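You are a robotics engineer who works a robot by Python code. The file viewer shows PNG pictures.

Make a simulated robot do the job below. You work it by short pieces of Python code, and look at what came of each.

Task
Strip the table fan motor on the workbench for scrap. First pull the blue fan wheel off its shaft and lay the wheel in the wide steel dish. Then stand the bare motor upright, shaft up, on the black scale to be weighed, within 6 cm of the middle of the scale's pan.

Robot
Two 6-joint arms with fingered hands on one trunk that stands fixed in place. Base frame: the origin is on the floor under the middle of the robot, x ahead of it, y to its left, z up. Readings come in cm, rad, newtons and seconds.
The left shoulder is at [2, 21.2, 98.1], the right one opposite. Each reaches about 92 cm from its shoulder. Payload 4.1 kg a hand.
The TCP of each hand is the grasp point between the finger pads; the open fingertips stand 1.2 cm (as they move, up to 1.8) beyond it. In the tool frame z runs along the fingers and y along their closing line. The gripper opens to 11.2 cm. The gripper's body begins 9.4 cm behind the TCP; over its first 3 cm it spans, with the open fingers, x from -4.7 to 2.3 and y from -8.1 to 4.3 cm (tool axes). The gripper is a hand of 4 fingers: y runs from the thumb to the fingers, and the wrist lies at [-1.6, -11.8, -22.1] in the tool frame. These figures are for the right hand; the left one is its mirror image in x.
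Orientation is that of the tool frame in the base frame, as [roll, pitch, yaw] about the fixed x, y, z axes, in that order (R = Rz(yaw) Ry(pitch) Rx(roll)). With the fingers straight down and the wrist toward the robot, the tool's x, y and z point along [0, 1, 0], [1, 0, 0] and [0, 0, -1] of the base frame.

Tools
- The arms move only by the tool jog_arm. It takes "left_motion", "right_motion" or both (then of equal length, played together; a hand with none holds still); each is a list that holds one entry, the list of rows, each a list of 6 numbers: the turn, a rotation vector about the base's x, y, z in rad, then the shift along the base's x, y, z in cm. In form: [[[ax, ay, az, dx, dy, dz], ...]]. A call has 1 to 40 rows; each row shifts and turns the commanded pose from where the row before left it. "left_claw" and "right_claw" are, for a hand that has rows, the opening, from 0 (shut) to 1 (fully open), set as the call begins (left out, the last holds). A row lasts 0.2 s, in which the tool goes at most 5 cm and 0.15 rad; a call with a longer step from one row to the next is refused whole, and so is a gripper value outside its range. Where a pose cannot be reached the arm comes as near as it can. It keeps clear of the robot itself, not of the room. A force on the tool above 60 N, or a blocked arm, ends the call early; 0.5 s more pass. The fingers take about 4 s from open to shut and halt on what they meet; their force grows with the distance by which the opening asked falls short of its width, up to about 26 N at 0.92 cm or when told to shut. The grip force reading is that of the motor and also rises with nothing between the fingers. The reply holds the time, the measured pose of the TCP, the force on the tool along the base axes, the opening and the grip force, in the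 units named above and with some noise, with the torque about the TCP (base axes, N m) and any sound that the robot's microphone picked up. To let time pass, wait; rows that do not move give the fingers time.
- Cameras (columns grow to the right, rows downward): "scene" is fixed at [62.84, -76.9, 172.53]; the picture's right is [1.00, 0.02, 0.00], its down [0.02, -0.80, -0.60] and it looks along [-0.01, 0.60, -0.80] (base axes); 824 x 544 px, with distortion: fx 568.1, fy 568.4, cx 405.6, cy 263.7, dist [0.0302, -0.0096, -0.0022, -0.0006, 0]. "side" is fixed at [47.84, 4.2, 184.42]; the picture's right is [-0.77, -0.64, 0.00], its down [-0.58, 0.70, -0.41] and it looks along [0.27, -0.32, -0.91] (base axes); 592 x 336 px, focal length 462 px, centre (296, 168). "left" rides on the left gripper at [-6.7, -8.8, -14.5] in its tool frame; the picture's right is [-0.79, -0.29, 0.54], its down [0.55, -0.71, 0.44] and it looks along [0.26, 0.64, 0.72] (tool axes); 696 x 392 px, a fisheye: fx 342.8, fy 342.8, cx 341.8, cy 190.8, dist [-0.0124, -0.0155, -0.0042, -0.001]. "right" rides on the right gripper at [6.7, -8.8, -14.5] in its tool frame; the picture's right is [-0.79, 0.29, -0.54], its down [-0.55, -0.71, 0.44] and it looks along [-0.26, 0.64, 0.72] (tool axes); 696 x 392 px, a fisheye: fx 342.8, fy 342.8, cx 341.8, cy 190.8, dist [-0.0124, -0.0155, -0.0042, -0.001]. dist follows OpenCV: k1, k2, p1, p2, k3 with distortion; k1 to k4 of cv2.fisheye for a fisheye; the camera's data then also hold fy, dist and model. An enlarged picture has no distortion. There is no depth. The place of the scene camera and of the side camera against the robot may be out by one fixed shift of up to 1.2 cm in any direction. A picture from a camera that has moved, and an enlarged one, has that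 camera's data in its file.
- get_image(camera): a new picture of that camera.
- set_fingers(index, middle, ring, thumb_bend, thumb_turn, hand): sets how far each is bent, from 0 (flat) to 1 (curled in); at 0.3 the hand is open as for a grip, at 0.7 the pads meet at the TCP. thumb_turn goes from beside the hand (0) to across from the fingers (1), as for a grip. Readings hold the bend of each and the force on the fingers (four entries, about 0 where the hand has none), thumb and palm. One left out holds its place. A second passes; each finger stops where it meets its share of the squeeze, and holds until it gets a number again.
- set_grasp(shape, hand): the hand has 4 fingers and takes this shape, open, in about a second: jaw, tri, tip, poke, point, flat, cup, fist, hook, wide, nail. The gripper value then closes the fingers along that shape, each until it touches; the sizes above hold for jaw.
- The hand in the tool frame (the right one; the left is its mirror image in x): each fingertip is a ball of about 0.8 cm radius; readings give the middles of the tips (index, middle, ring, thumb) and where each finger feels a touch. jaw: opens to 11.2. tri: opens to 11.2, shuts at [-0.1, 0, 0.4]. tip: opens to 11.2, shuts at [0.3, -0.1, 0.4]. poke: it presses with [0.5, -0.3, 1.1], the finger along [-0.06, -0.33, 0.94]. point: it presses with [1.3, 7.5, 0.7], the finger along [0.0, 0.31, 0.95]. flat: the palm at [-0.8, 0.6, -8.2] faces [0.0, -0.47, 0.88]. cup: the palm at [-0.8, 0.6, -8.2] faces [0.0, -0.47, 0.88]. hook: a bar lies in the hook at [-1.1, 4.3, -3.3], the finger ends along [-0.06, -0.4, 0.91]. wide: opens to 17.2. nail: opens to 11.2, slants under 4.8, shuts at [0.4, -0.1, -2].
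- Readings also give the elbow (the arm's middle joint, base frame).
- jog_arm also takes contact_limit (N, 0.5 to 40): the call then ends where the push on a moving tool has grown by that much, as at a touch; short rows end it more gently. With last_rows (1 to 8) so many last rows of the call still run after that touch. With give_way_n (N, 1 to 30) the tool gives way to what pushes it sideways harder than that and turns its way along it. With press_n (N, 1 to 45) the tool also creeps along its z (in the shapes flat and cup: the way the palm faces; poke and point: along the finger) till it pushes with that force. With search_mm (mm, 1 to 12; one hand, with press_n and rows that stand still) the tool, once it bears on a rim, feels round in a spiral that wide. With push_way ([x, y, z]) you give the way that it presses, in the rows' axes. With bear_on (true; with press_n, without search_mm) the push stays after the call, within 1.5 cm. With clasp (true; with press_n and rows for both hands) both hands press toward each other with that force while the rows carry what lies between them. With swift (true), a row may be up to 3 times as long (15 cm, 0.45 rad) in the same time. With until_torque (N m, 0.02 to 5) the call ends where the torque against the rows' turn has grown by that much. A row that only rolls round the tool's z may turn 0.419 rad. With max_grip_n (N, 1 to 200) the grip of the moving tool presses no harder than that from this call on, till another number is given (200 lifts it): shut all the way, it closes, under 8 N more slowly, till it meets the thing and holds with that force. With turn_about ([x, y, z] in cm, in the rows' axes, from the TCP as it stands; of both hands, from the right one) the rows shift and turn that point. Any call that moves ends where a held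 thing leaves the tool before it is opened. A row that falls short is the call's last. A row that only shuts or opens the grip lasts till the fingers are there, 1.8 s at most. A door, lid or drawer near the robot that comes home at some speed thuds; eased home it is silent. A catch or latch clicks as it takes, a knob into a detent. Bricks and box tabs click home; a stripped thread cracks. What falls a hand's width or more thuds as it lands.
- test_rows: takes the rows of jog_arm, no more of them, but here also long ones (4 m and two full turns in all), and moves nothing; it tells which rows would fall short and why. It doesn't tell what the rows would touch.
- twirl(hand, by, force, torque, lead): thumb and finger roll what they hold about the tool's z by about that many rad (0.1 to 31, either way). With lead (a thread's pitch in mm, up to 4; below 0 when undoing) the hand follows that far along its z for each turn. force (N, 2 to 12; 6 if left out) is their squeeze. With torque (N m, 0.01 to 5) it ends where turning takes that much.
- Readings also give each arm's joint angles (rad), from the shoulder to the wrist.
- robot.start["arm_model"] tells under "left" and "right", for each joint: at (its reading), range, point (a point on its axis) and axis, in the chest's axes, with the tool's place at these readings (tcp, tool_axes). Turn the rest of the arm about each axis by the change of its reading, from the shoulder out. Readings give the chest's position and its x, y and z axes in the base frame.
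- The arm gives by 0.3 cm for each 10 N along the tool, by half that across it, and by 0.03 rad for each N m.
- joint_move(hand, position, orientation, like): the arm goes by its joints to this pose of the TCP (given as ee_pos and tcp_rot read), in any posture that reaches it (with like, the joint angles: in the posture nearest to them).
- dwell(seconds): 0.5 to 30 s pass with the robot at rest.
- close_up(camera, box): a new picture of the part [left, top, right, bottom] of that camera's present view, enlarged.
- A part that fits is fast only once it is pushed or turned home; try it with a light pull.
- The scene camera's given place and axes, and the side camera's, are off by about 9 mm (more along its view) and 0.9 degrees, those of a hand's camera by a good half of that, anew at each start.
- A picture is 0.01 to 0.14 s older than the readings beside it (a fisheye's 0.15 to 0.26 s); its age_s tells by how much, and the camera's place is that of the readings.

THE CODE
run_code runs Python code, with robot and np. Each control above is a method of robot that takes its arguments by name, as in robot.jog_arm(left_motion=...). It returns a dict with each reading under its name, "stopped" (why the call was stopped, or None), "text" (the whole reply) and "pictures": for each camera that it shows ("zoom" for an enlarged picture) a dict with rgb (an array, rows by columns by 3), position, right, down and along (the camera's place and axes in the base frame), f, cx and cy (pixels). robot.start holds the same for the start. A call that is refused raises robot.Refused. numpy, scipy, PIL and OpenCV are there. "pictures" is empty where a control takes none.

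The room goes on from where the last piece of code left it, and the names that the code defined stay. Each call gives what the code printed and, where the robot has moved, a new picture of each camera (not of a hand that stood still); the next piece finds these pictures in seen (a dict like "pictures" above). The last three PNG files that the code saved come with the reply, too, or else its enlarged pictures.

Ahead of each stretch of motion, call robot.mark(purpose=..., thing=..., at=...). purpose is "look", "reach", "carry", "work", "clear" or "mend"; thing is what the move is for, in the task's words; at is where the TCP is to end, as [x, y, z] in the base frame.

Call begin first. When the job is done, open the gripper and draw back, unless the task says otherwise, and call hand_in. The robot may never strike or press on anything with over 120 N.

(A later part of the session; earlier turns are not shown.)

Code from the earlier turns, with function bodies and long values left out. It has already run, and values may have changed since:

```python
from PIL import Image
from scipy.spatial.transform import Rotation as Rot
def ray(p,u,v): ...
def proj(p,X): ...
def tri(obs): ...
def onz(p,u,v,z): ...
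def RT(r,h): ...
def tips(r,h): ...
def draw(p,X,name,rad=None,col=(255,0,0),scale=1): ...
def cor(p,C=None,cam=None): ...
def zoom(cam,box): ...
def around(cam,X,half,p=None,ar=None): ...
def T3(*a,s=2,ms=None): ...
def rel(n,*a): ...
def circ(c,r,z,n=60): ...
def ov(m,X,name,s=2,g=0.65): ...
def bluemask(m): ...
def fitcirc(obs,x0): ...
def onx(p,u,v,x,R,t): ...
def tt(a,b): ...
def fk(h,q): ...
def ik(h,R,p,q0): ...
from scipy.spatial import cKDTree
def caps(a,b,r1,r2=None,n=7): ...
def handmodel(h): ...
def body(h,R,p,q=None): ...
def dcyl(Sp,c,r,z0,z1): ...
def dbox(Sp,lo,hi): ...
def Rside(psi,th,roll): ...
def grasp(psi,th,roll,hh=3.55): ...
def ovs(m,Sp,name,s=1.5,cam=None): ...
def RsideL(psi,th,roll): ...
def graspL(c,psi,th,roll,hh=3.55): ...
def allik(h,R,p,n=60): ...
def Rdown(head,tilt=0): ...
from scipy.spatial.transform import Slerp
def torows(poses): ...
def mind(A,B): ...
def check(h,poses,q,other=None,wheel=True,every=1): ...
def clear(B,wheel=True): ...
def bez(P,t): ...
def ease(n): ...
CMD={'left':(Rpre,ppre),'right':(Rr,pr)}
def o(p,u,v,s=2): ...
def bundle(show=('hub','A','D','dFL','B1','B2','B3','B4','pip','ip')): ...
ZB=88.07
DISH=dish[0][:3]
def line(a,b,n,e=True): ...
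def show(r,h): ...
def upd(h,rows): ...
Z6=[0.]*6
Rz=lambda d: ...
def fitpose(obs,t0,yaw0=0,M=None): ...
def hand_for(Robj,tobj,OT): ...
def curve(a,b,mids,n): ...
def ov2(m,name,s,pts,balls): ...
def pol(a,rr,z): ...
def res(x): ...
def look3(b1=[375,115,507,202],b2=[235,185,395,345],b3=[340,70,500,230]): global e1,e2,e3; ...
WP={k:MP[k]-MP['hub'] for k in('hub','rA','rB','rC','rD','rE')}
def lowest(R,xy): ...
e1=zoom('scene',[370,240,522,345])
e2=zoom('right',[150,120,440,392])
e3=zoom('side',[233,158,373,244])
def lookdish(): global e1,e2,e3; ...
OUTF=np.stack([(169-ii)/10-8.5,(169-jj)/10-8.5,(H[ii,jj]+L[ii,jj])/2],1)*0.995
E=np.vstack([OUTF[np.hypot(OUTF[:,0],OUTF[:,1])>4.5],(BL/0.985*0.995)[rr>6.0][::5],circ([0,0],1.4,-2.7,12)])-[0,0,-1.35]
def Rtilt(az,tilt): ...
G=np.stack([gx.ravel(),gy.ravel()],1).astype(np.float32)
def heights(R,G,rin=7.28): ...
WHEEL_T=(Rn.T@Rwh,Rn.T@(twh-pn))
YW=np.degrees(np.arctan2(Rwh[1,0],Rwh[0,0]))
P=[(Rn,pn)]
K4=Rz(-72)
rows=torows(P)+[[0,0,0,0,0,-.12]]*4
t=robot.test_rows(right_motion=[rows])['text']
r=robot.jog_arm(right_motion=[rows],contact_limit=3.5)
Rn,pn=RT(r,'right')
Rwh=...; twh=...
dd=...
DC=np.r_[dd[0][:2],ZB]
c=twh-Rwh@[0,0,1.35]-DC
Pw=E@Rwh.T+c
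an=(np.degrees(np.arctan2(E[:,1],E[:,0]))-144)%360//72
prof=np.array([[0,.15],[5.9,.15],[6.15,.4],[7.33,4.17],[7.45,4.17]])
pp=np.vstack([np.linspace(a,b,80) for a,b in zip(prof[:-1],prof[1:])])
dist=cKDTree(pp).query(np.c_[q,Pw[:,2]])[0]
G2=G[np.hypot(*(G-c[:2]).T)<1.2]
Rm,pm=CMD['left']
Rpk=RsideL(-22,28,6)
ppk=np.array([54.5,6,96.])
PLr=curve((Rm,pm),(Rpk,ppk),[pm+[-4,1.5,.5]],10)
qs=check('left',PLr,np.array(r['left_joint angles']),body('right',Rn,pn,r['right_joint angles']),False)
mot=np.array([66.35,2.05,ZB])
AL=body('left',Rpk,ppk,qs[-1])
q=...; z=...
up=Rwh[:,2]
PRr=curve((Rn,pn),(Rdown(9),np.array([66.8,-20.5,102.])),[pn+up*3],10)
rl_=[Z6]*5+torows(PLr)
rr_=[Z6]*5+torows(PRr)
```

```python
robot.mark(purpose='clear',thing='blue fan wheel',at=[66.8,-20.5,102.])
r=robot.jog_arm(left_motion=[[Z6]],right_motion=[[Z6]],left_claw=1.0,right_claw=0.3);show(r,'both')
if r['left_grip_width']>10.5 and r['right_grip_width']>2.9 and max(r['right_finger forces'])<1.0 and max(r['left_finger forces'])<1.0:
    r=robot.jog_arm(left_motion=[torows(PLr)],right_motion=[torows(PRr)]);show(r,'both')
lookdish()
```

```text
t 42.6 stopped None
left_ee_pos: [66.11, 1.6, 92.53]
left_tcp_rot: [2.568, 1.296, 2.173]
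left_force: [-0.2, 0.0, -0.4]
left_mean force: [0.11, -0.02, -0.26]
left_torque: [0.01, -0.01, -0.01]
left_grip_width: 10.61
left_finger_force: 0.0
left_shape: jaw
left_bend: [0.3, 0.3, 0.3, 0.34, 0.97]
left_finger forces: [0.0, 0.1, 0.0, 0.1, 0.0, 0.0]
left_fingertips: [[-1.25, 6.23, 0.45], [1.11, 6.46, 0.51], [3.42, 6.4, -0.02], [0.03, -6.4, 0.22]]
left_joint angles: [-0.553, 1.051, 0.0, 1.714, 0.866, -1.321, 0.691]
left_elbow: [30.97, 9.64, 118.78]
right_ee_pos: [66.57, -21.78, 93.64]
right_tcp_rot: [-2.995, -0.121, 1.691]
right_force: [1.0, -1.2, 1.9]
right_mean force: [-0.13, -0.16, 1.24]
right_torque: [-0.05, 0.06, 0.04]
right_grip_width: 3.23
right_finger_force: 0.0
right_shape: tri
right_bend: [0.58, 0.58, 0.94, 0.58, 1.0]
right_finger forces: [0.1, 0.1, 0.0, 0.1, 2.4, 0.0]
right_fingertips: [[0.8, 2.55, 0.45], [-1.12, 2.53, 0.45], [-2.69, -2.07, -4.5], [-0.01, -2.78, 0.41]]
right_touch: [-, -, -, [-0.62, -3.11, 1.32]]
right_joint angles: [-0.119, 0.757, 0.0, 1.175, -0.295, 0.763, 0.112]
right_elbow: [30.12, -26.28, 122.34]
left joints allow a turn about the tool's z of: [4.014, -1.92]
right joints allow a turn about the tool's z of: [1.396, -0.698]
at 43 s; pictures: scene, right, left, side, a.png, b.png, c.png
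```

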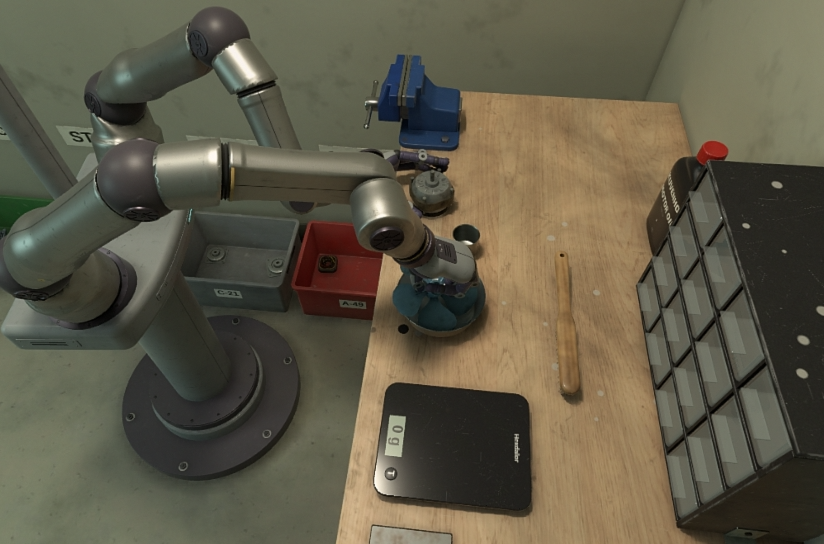

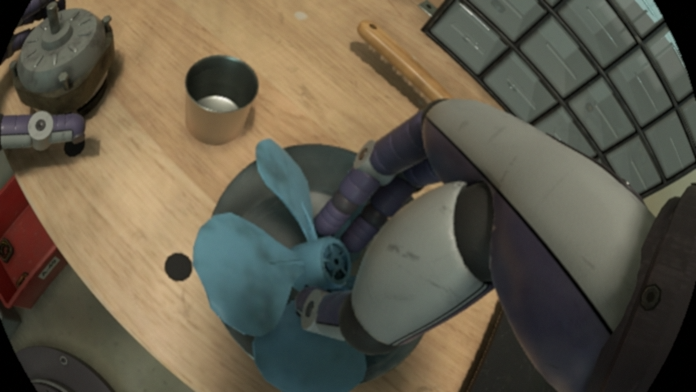

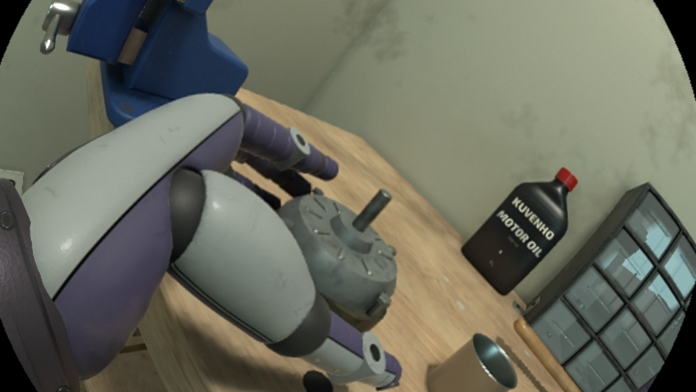

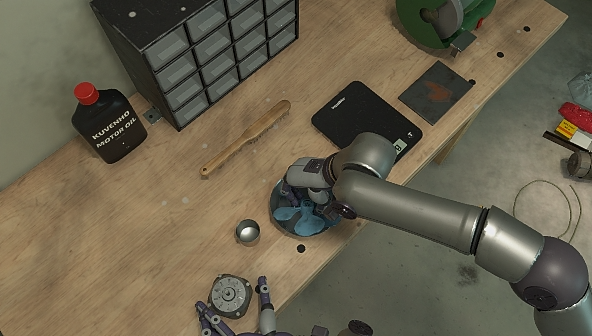

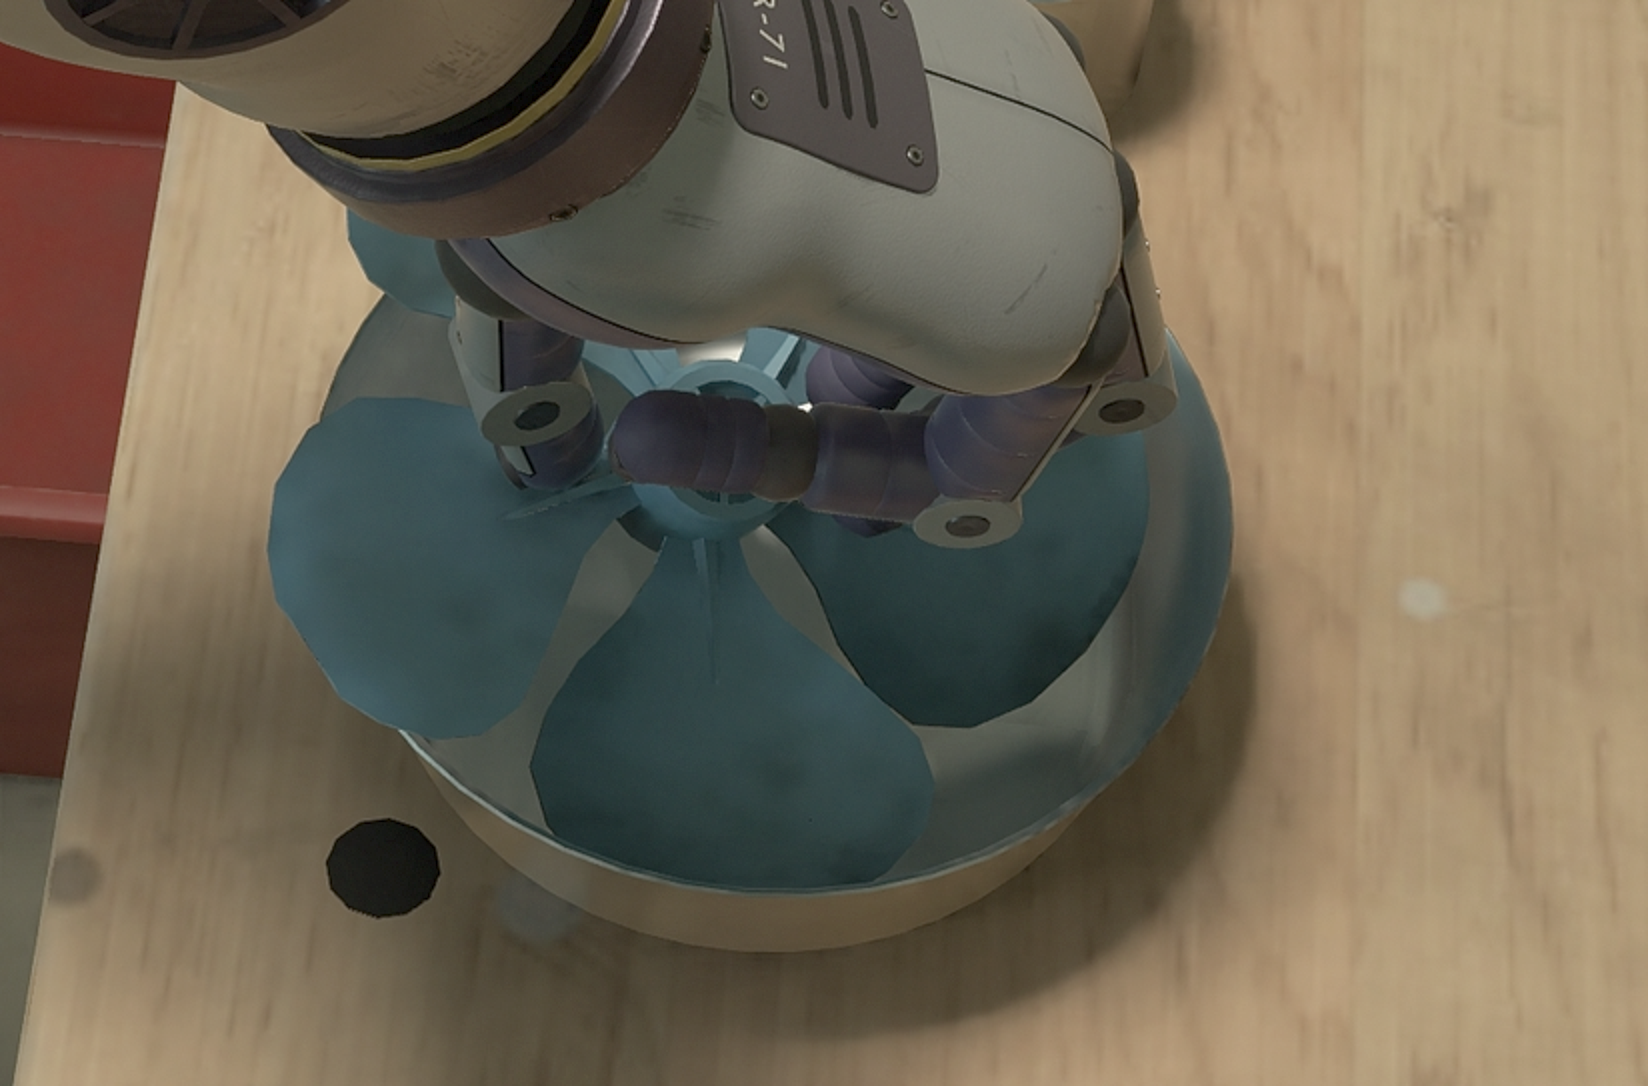

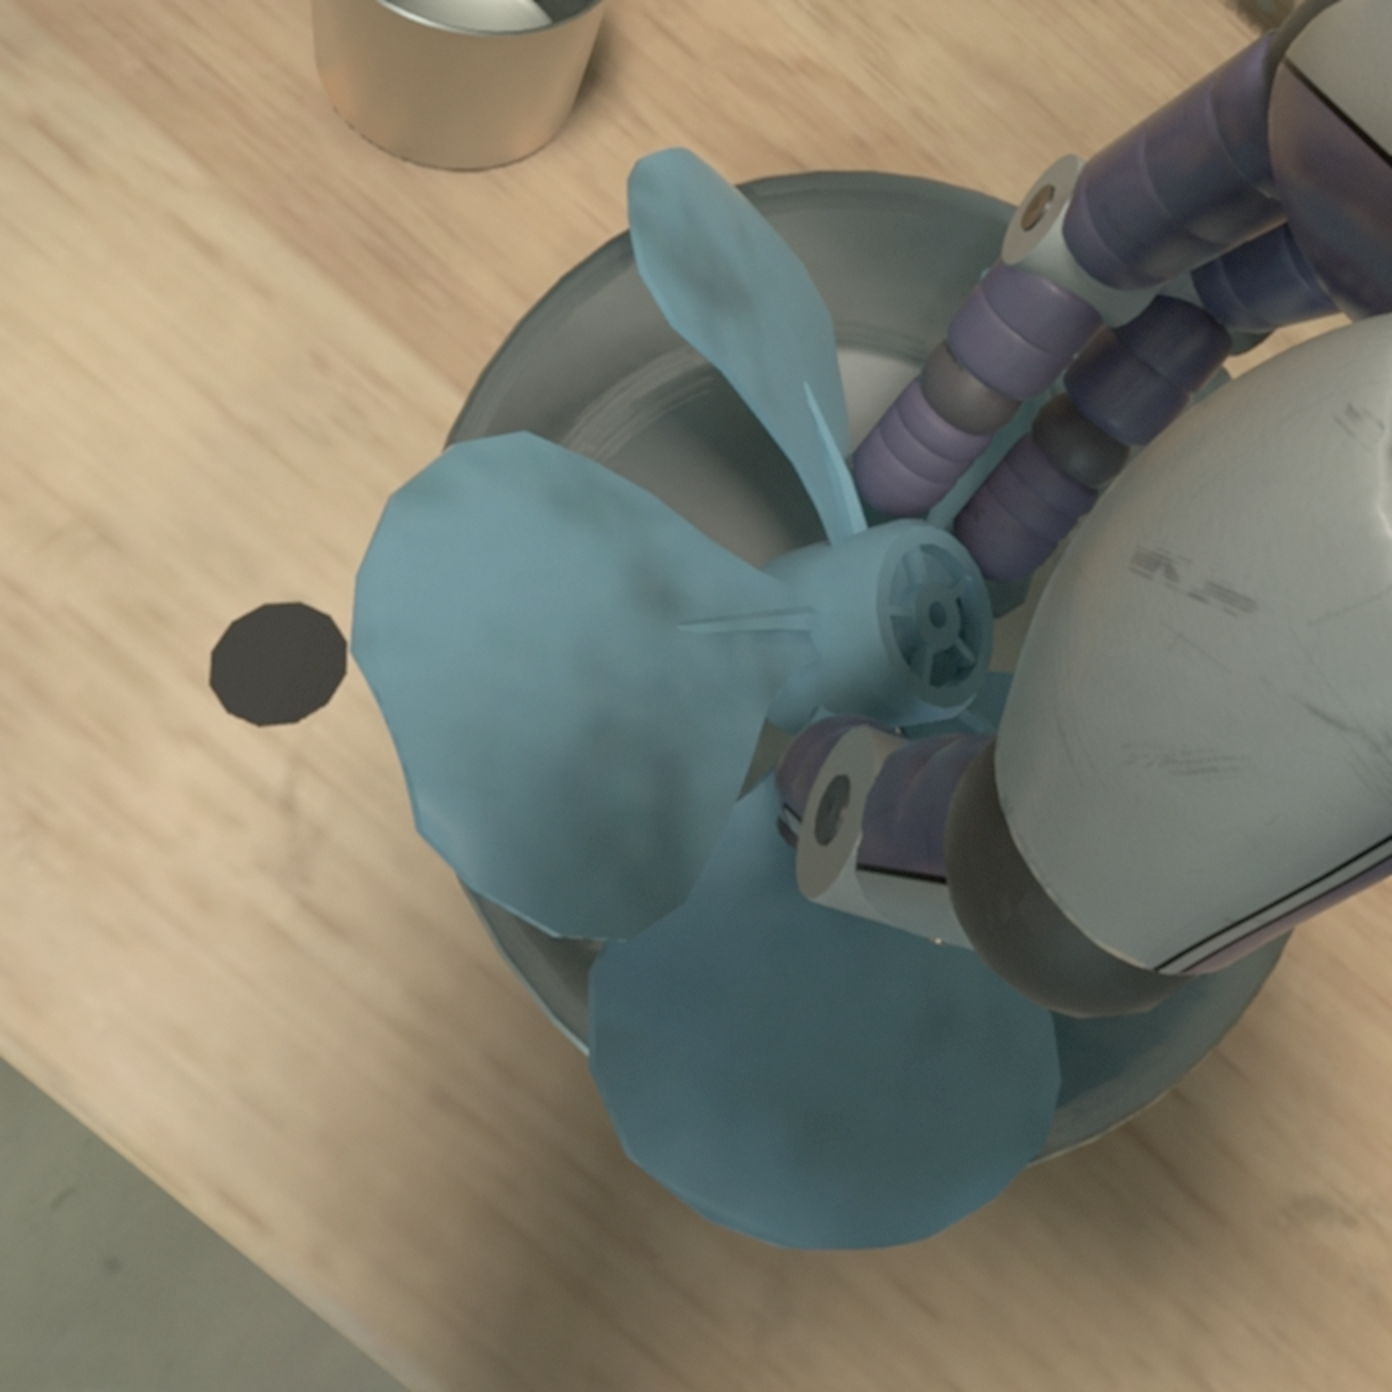

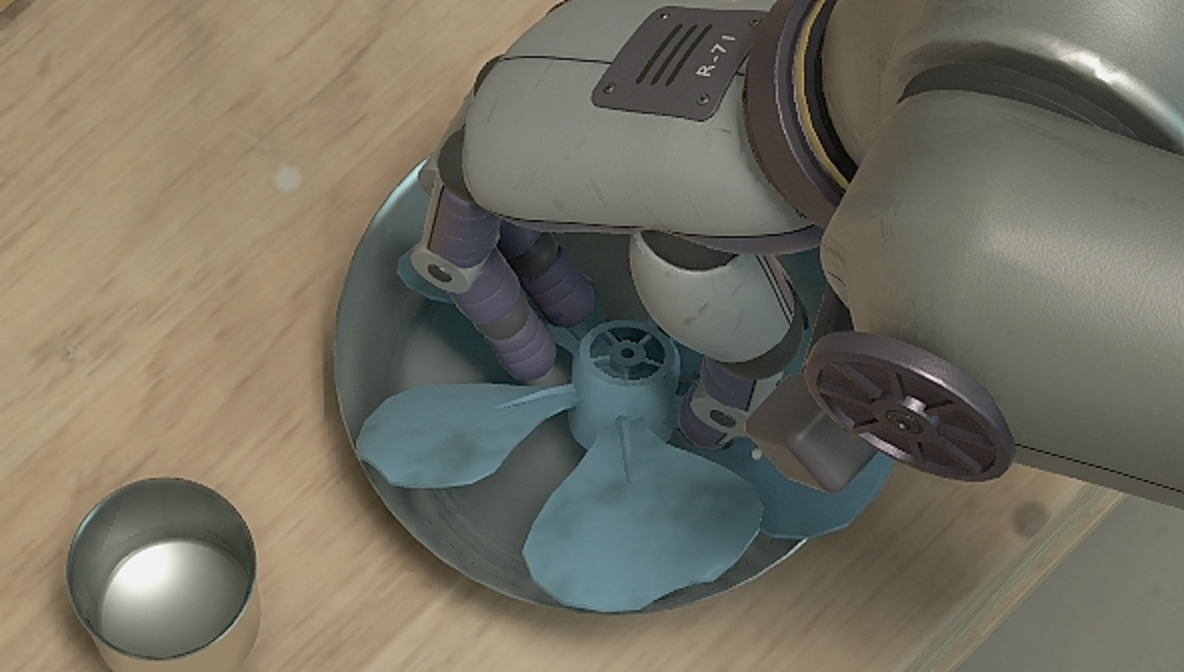

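```python
r=robot.jog_arm(left_motion=[torows(PLr)],right_motion=[torows(PRr)]);show(r,'both')
lookdish()
```

```text
t 45.1 stopped None
left_ee_pos: [54.57, 6.03, 95.93]
left_tcp_rot: [2.943, 1.071, 2.528]
left_force: [0.2, 0.3, 0.5]
left_torque: [-0.03, -0.01, -0.01]
left_grip_width: 10.61
left_finger_force: 0.1
left_shape: jaw
left_bend: [0.3, 0.3, 0.3, 0.34, 0.97]
left_finger forces: [0.0, 0.0, 0.0, 0.0, 0.1, 0.0]
left_fingertips: [[-1.25, 6.23, 0.45], [1.11, 6.46, 0.51], [3.42, 6.4, -0.02], [0.03, -6.4, 0.22]]
left_joint angles: [-0.656, 0.695, 0.0, 2.098, 1.136, -1.201, 0.52]
left_elbow: [23.06, 15.12, 128.26]
right_ee_pos: [66.83, -20.36, 102.28]
right_tcp_rot: [3.138, 0.0, 1.73]
right_force: [-0.5, -0.3, -0.6]
right_torque: [0.0, -0.04, 0.01]
right_grip_width: 3.28
right_finger_force: 0.0
right_shape: tri
right_bend: [0.58, 0.58, 0.94, 0.59, 1.0]
right_finger forces: [0.1, 0.0, 0.1, 0.1, 0.1, 0.0]
right_fingertips: [[0.8, 2.55, 0.45], [-1.12, 2.53, 0.45], [-2.69, -2.07, -4.5], [-0.02, -2.62, 0.42]]
right_joint angles: [-0.223, 0.627, 0.0, 1.262, -0.496, 0.712, 0.237]
right_elbow: [26.07, -25.58, 126.1]
left joints allow a turn about the tool's z of: [4.014, -1.745]
right joints allow a turn about the tool's z of: [1.396, -0.698]
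at 45 s; pictures: scene, right, left, side, a.png, b.png, c.png
```

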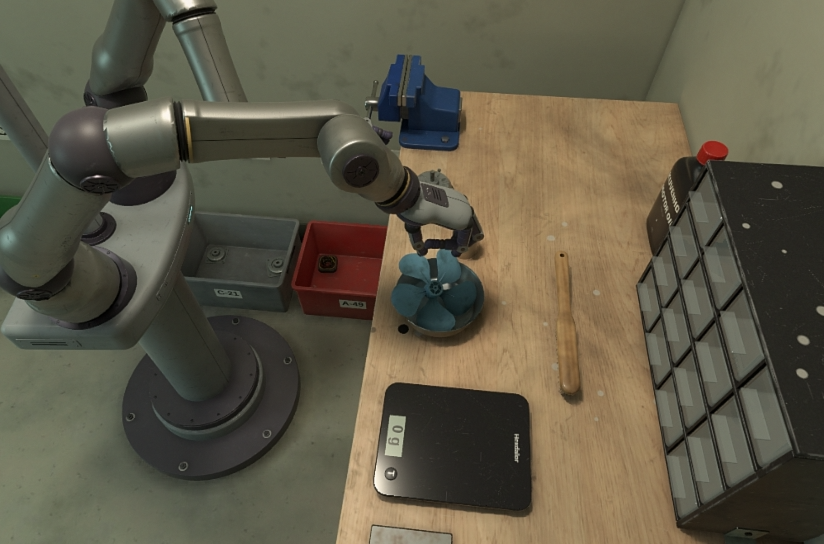

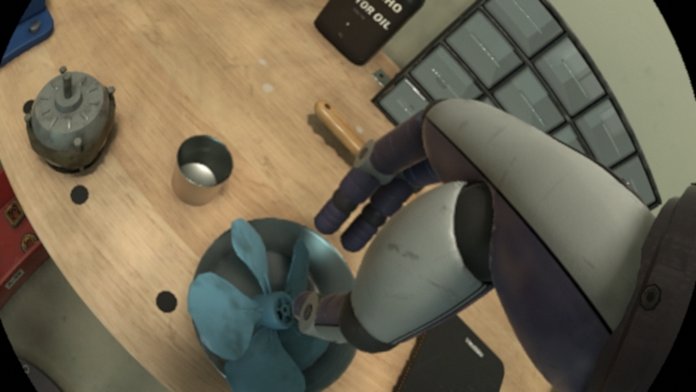

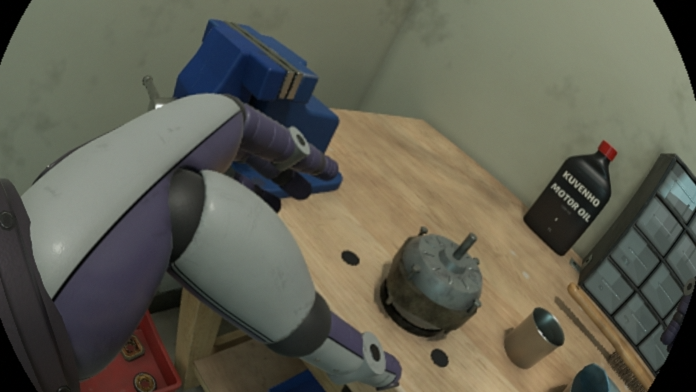

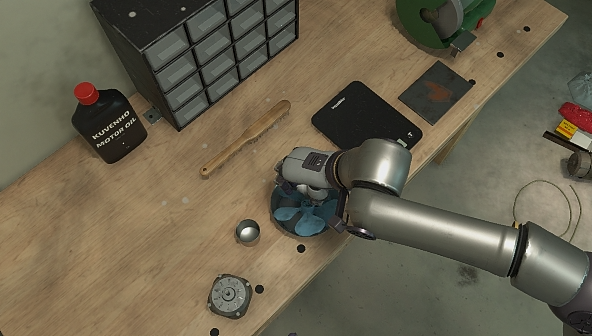

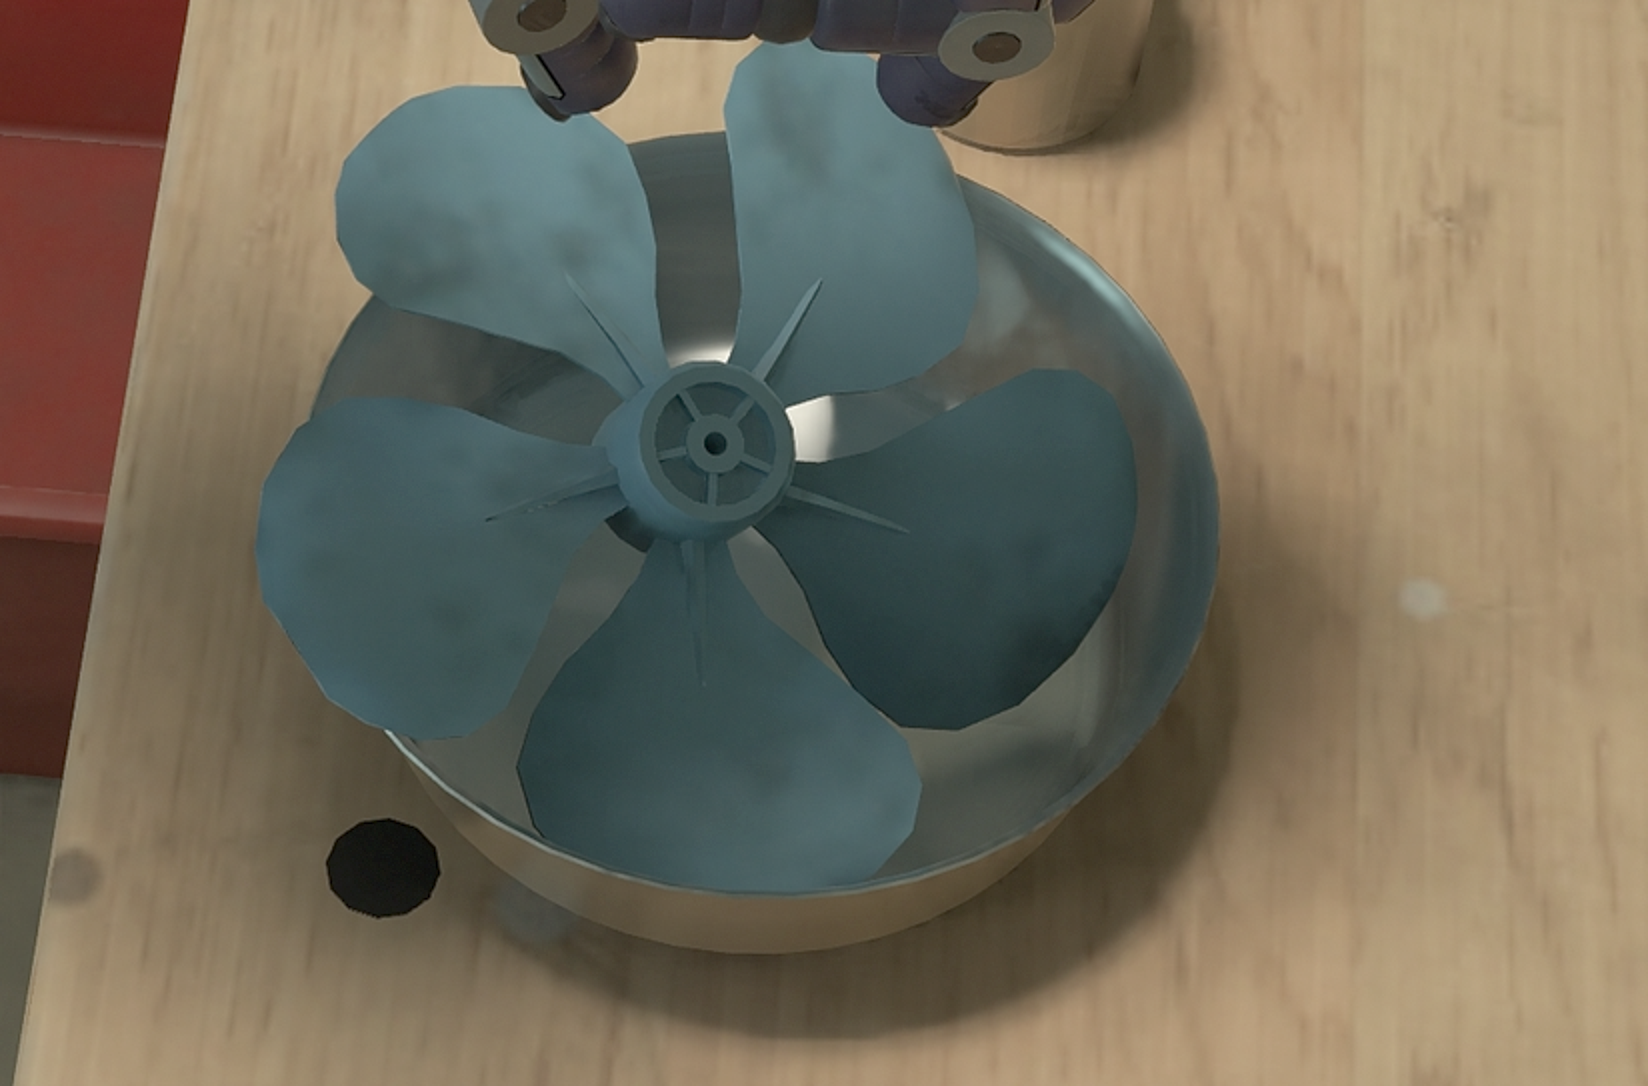

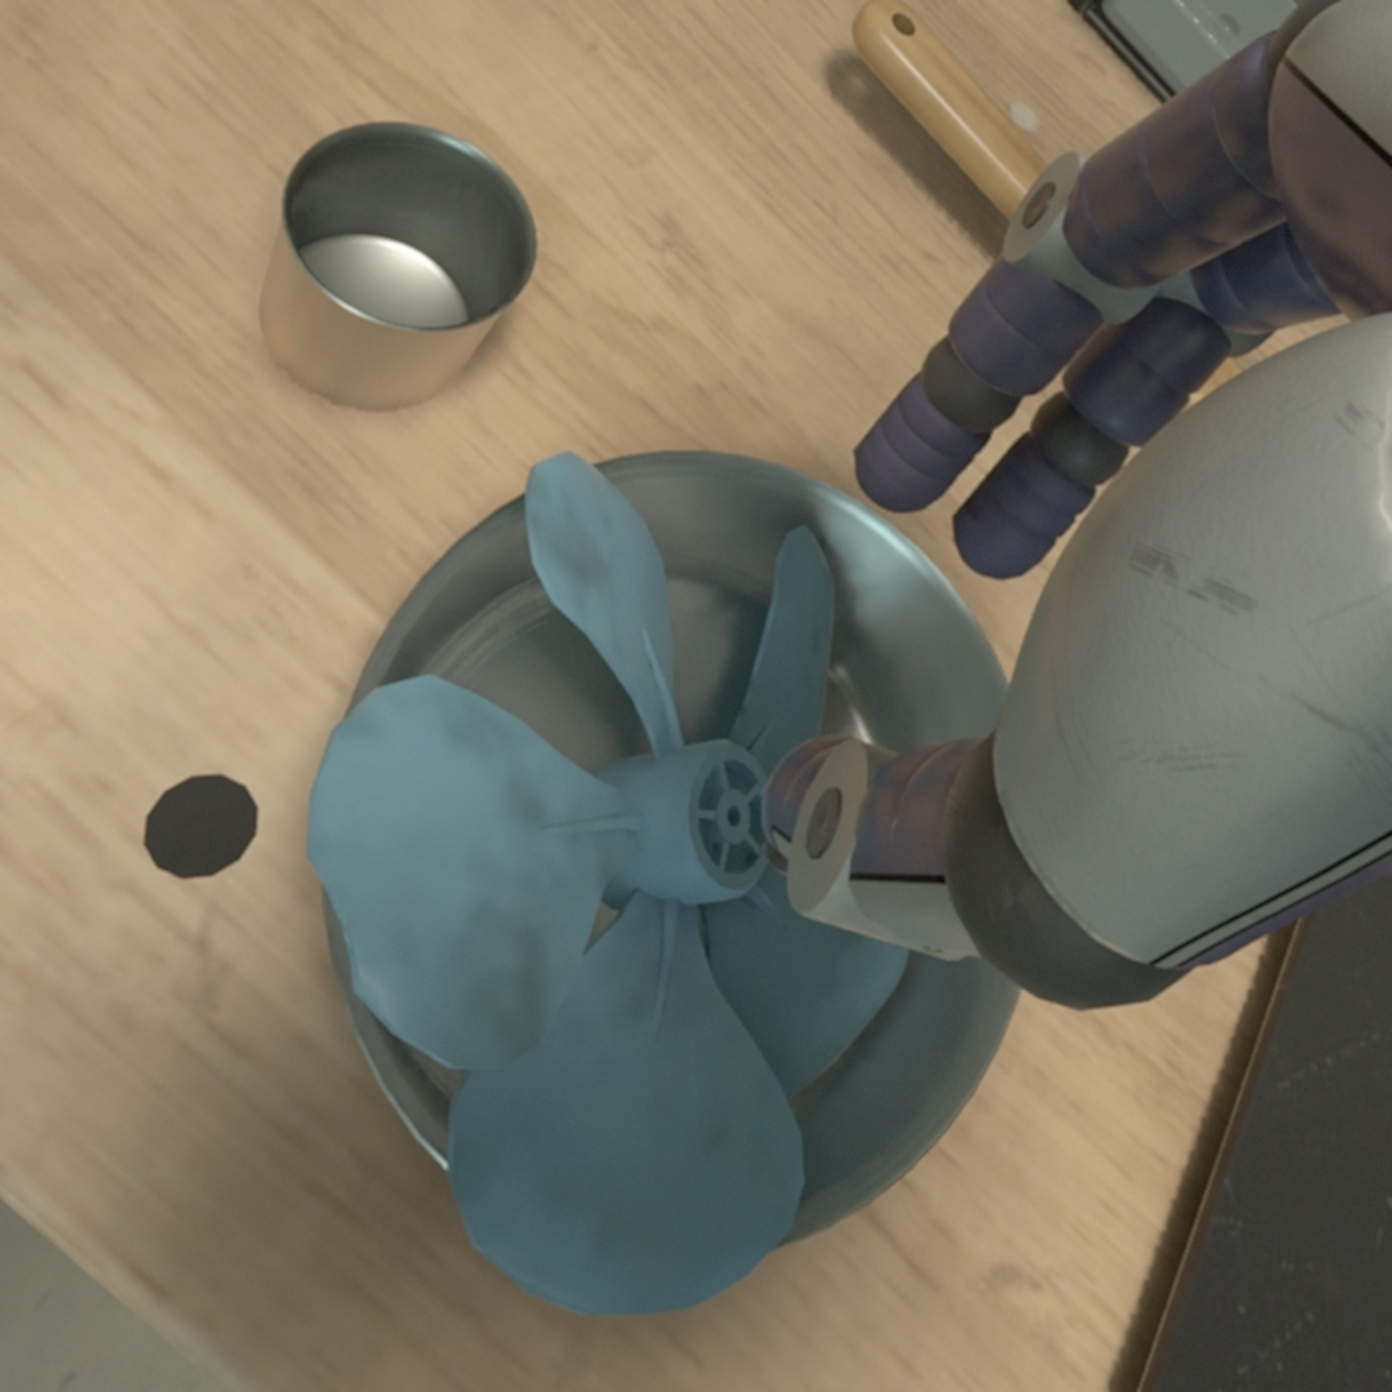

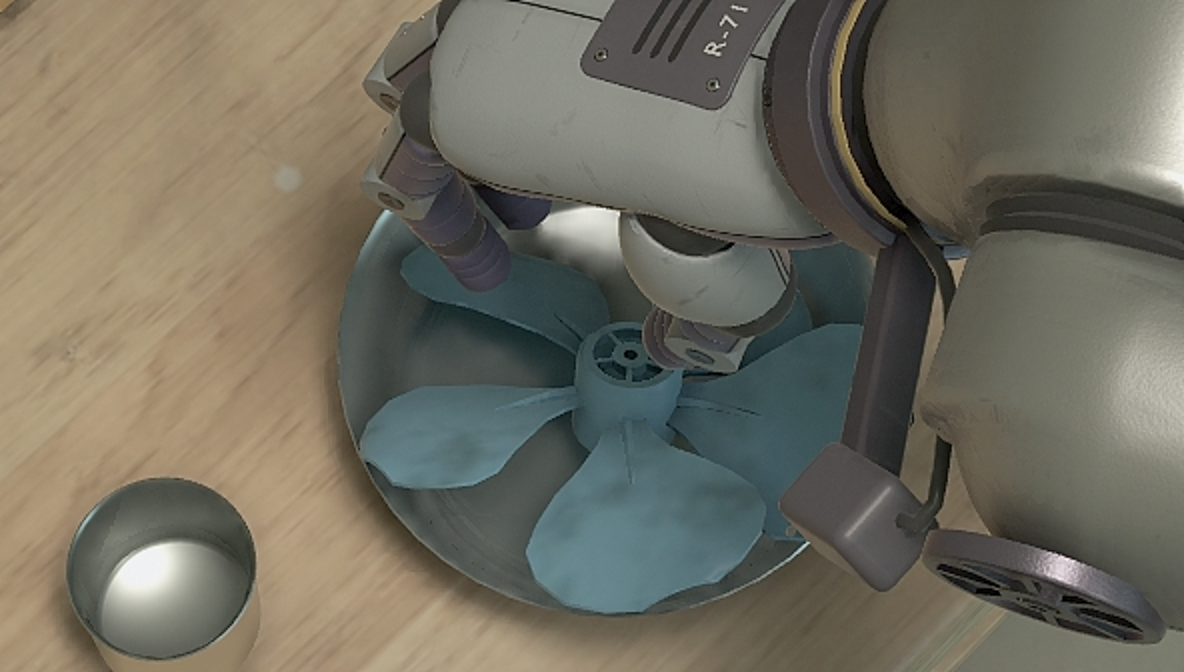

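```python
Rwh,twh=fitpose([('hub',*o(e1,714,442)),('rB',*o(e1,703,688)),('rA',*o(e1,485,520)),('rC',*o(e1,909,532)),('rD',*o(e1,821,277)),('rE',*o(e1,565,274)),
 ('hub',*o(e2,735,816)),('rE',*o(e2,540,828)),('hub',*o(e3,630,354)),('rD',*o(e3,495,409)),('rE',*o(e3,632,484))],DISH+[0,0,2.3],29,WP)
dd=fitcirc([o(e1,313,415),o(e1,365,305),o(e1,480,812),o(e1,760,894),o(e1,1070,805),o(e1,1220,520),o(e1,1100,272),o(e1,680,135),o(e2,690,451),o(e2,440,555),o(e2,940,1140),o(e3,338,350),o(e3,600,613)],[68,-22,92,7.5]);print(dd)
DISH=dd[0][:3];print('wheel centre in dish',twh-Rwh@[0,0,1.35]-np.r_[DISH[:2],ZB],'top',(OUTF@Rwh.T+twh)[:,2].max(),'low',(OUTF@Rwh.T+twh)[:,2].min()-ZB)
f1=zoom('side',[180,268,280,325]);f2=zoom('left',[370,215,500,345]);f3=zoom('right',[10,55,135,180])
for i,m in enumerate((f1,f2,f3)): Image.fromarray(m['rgb']).point(lambda x:255*(x/255)**0.6).save('abc'[i]+'.png')
```

```text
base [ 66.596 -22.064  93.502] up [ 0.239 -0.373  0.896] yaw 24.1 hub [ 66.596 -22.064  93.502] res [0.05 0.05 0.02 0.04 0.05 0.08 0.15 0.08 0.06 0.07 0.1 ]
(array([ 67.287, -22.359,  92.394,   7.452]), np.float64(0.09935556324867179))
wheel centre in dish [-1.013  0.798  4.221] top 95.9339074491002 low 0.5113382034456748
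at 45 s; pictures: a.png, b.png, c.png
```

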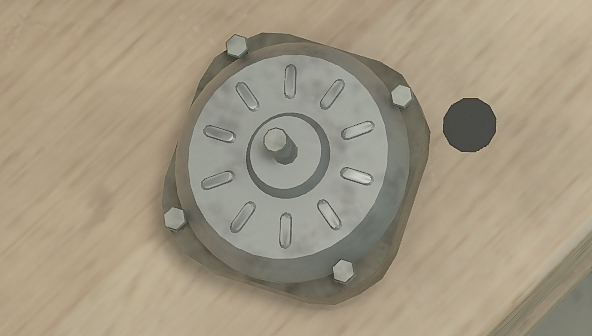

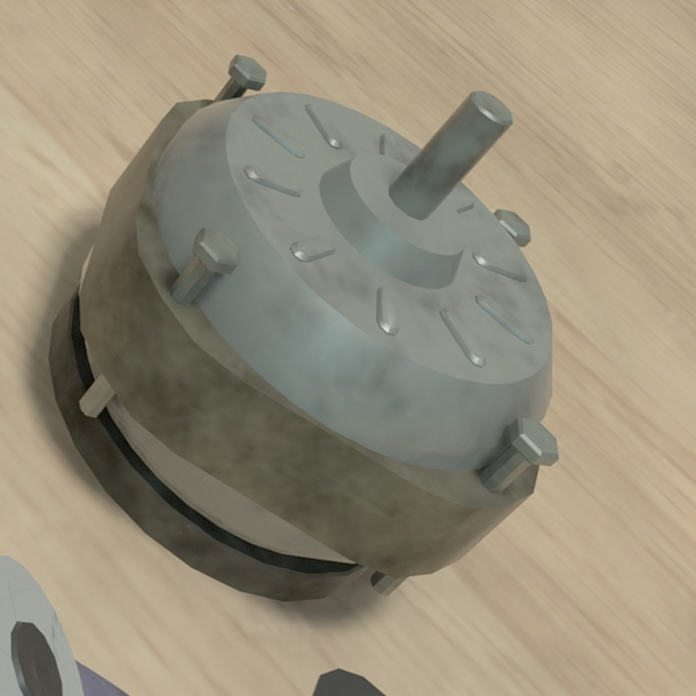

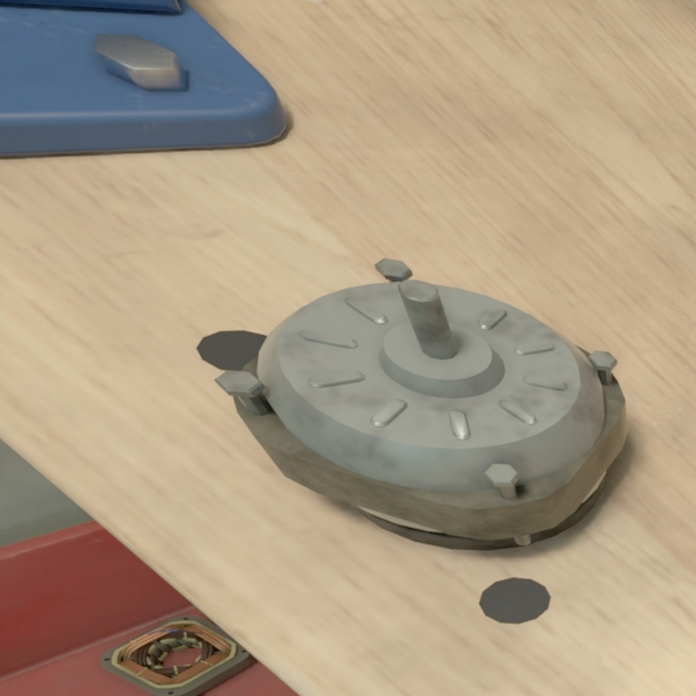

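```python
Ro,to=fitpose([('B1',f1,402,95),('B2',f1,343,270),('B3',f1,236,45),('B4',f1,174,218),('B1',f2,536,440),('B2',f2,217,248),('B3',f2,514,224),('B4',f2,249,70),('B1',f3,502,474),('B2',f3,238,381),('B3',f3,602,358),('B4',f3,393,267)],mot,29)
sh=tri([(cor(f1),275,139),(cor(f2),491,108),(cor(f3),417,291)]);print(sh)
mot=np.r_[(to+Ro@[0,0,5.5])[:2],ZB];yawM=np.degrees(np.arctan2(Ro[1,0],Ro[0,0]));print(mot,yawM)
Rg=Rdown(yawM-5.7);pg=mot+[0,0,3.75]-Rg@[-.55,0,0]
Rn,pn=RT(r,'right')
P=curve((Rn,pn),(Rg,pg),[pg+[.8,-6,12],pg+[0,0,9],pg+[0,0,5]],18)
sl=Slerp([0,1],Rot.from_matrix([Rn,Rg]));w=np.r_[ease(13),np.ones(5)];P=[(sl(min(1,t)).as_matrix(),x[1]) for t,x in zip(w,P)]
AL=body('left',*RT(r,'left'),r['left_joint angles'])
qs=check('right',P,np.array(r['right_joint angles']),AL,False,3)
def dmotor(B):
    out=9
    for k,v in B.items():
        s=v.copy();s[:,:3]=(s[:,:3]-mot)@Rz(yawM-5.7)
        out=min(out,dbox(s,(-3.85,-3.85,0),(3.85,3.85,5.6)),dcyl(s,(0,0),3.2,0,6.4),dcyl(s,(0,0),.5,0,9.8))
    return round(float(out),1)
dm=[dmotor(body('right',*x)) for x in P];print(dm,np.linalg.norm(np.array(torows(P))[:,3:],axis=1).max())
assert min(dm)>0.5 and np.linalg.norm(mot[:2]-[66.35,2.05])<.6
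robot.mark(purpose='reach',thing='bare motor',at=[float(x) for x in pg])
r=robot.set_grasp(shape='jaw',hand='right');print(r['right_grip_width'],r['right_fingertips'])
r=robot.jog_arm(right_motion=[torows(P)],right_claw=1.0);show(r,'right');print(pg)
f1=zoom('scene',[370,140,502,227]);f2=zoom('left',[340,170,550,380])
for i,m in enumerate((f1,f2)): Image.fromarray(m['rgb']).point(lambda x:255*(x/255)**0.6).save('abc'[i]+'.png')
```

```text
base [66.508  2.142 87.7  ] up [ 0.001 -0.     1.   ] yaw 29.2 hub [66.539  2.161 99.088] res [0.09 0.11 0.07 0.07 0.05 0.11 0.06 0.1  0.04 0.05 0.07 0.08]
(array([66.483,  2.126, 96.469]), [0.09, 0.08, 0.01])
[66.511  2.141 88.07 ] 29.1738180255543
0 [ 66.8 -20.4 102.3] [-0.22  0.62  1.26 -0.5   0.71  0.24] 0.0 {} (19.0, 'cam', 'cam')
3 [ 66.9 -14.4 102.6] [-0.32  0.67  1.25 -0.53  0.73  0.31] 0.0 {} (15.7, 'cam', 'cam')
6 [ 66.8  -6.1 102.2] [-0.43  0.75  1.19 -0.55  0.74  0.37] 0.0 {} (11.7, 'thumb', 'thumb')
9 [ 66.5  -0.3 100.1] [-0.49  0.83  1.16 -0.54  0.71  0.37] 0.0 {} (8.2, 'thumb', 'thumb')
12 [66.3  2.1 96.9] [-0.5   0.87  1.21 -0.55  0.63  0.37] 0.0 {} (6.8, 'thumb', 'thumb')
15 [66.3  2.6 93.7] [-0.48  0.89  1.29 -0.62  0.54  0.44] 0.0 {'bench': (4.4, 'index')} (6.8, 'thumb', 'thumb')
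18 [66.3  2.6 91.8] [-0.47  0.9   1.33 -0.68  0.49  0.49] 0.0 {'bench': (2.5, 'index')} (5.8, 'cam', 'index')
[9.0, 9.0, 9.0, 9.0, 9.0, 9.0, 7.7, 6.1, 5.1, 4.6, 4.1, 3.4, 2.8, 2.1, 1.7, 1.3, 1.0, 0.7, 0.5] 2.806808810374134
Traceback (most recent call last):
  File "code53", line 18, in <module>
    assert min(dm)>0.5 and np.linalg.norm(mot[:2]-[66.35,2.05])<.6
           ^^^^^^^^^^^^^^^^^^^^^^^^^^^^^^^^^^^^^^^^^^^^^^^^^^^^^^^
AssertionError
at 45 s; pictures: none, as the robot has not moved
```

```python
pg=np.r_[pg[:2]-[.05,.03],91.65]
P=curve((Rn,pn),(Rg,pg),[pg+[.8,-8,11],pg+[0,0,8]],15)
w=np.r_[ease(12),np.ones(3)];P=[(sl(min(1,t)).as_matrix(),x[1]) for t,x in zip(w,P)]
dm=[dmotor(body('right',*x)) for x in P];print(dm);assert min(dm)>0.3
robot.mark(purpose='reach',thing='bare motor',at=[float(x) for x in pg])
r=robot.set_grasp(shape='jaw',hand='right');print(r['right_grip_width'],r['right_fingertips'])
r=robot.jog_arm(right_motion=[torows(P)],right_claw=1.0);show(r,'right');print(pg)
f1=zoom('scene',[370,140,502,227]);f2=zoom('left',[340,170,550,380])
for i,m in enumerate((f1,f2)): Image.fromarray(m['rgb']).point(lambda x:255*(x/255)**0.6).save('abc'[i]+'.png')
```

```text
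[9.0, 9.0, 9.0, 9.0, 9.0, 9.0, 7.4, 5.8, 4.5, 3.4, 2.5, 1.9, 1.4, 1.0, 0.7, 0.4]
10.56 [[1.18, 6.25, 0.39], [-1.07, 6.15, 0.47], [-3.4, 5.77, 0.21], [0.03, -6.24, 0.36]]
t 49.4 stopped None
right_ee_pos: [66.2, 2.47, 91.39]
right_tcp_rot: [-3.134, -0.001, 1.981]
right_force: [0.0, -1.1, 0.2]
right_torque: [0.0, -0.02, -0.02]
right_grip_width: 10.74
right_finger_force: 0.2
right_shape: jaw
right_bend: [0.3, 0.3, 0.3, 0.33, 0.97]
right_finger forces: [0.1, 0.0, 0.0, 0.1, 0.0, 0.0]
right_fingertips: [[1.22, 6.29, 0.36], [-1.19, 6.36, 0.39], [-3.43, 6.36, 0.11], [0.0, -6.42, 0.18]]
right_joint angles: [-0.466, 0.904, 0.0, 1.34, -0.677, 0.485, 0.494]
right_elbow: [30.08, -15.08, 121.95]
right joints allow a turn about the tool's z of: [1.047, 0.0]
[66.242  2.615 91.65 ]
at 49 s; pictures: scene, right, side, a.png, b.png
```

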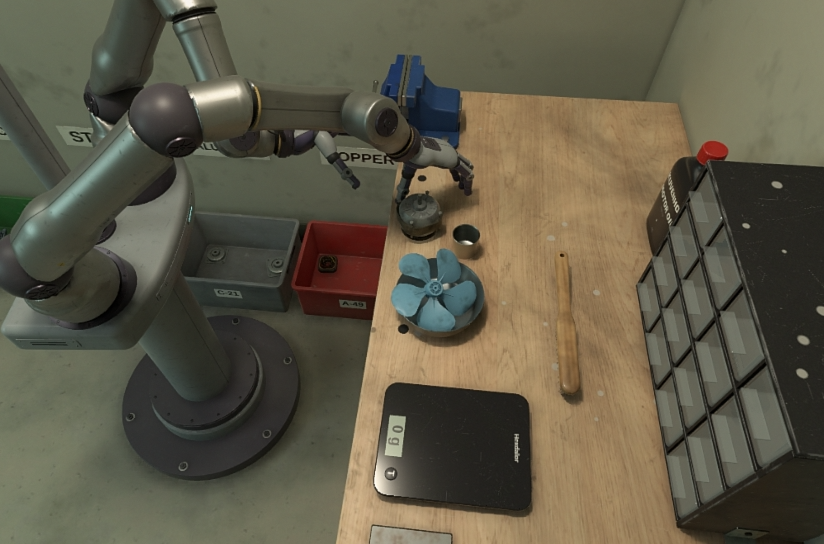

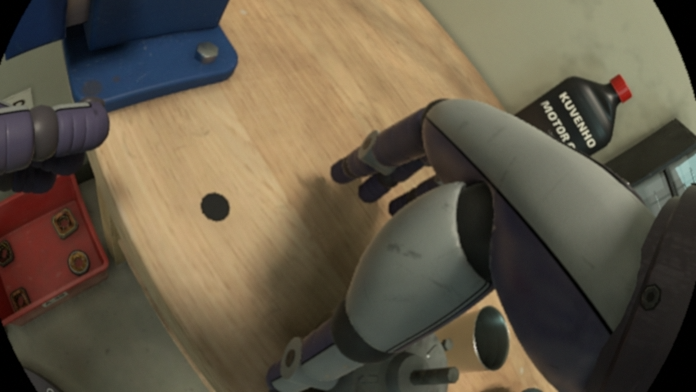

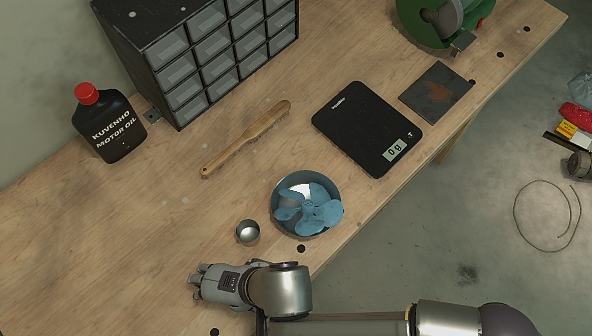

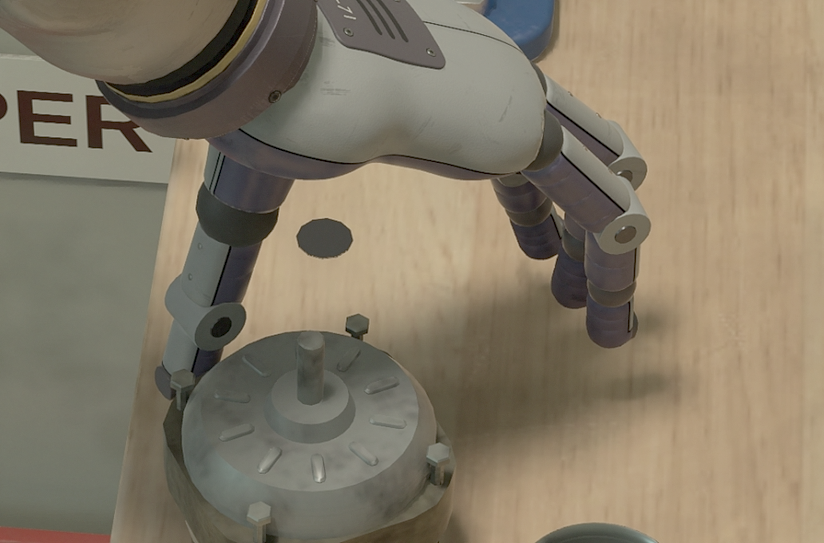

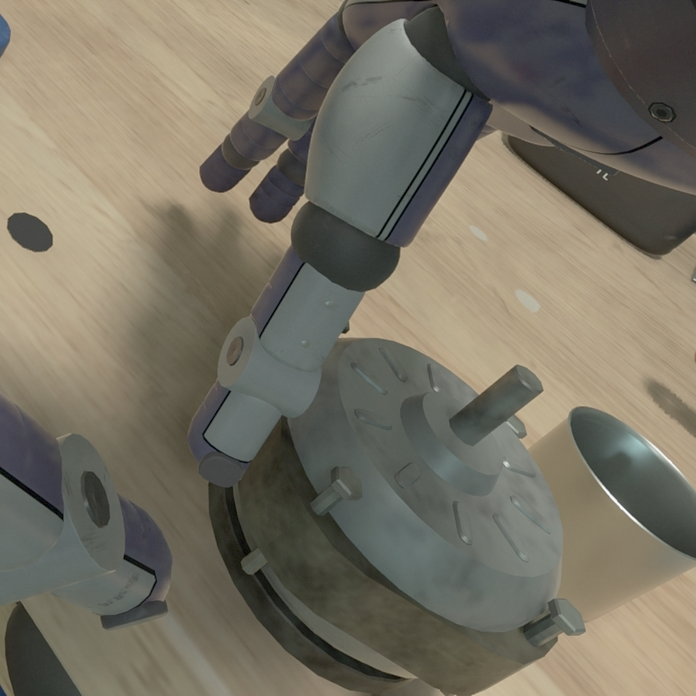

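```python
print(r['text'][-400:])
f1=zoom('scene',[360,170,492,257]);f2=zoom('left',[390,242,540,392]);f3=zoom('right',[320,290,520,392])
for i,m in enumerate((f1,f2,f3)): Image.fromarray(m['rgb']).point(lambda x:255*(x/255)**0.6).save('abc'[i]+'.png')
```

```text
[0.1, 0.0, 0.0, 0.1, 0.0, 0.0]
right_fingertips: [[1.22, 6.29, 0.36], [-1.19, 6.36, 0.39], [-3.43, 6.36, 0.11], [0.0, -6.42, 0.18]]
right_joint angles: [-0.466, 0.904, 0.0, 1.34, -0.677, 0.485, 0.494]
right_elbow: [30.08, -15.08, 121.95]
right joints allow a turn about the tool's z of: [1.047, 0.0]
chest position: [-0.08, 0.02, 97.98]
chest axes: [[1.0, 0.0, 0.0], [0.0, 1.0, 0.0], [0.0, 0.0, 1.0]]
at 49 s; pictures: a.png, b.png, c.png
```

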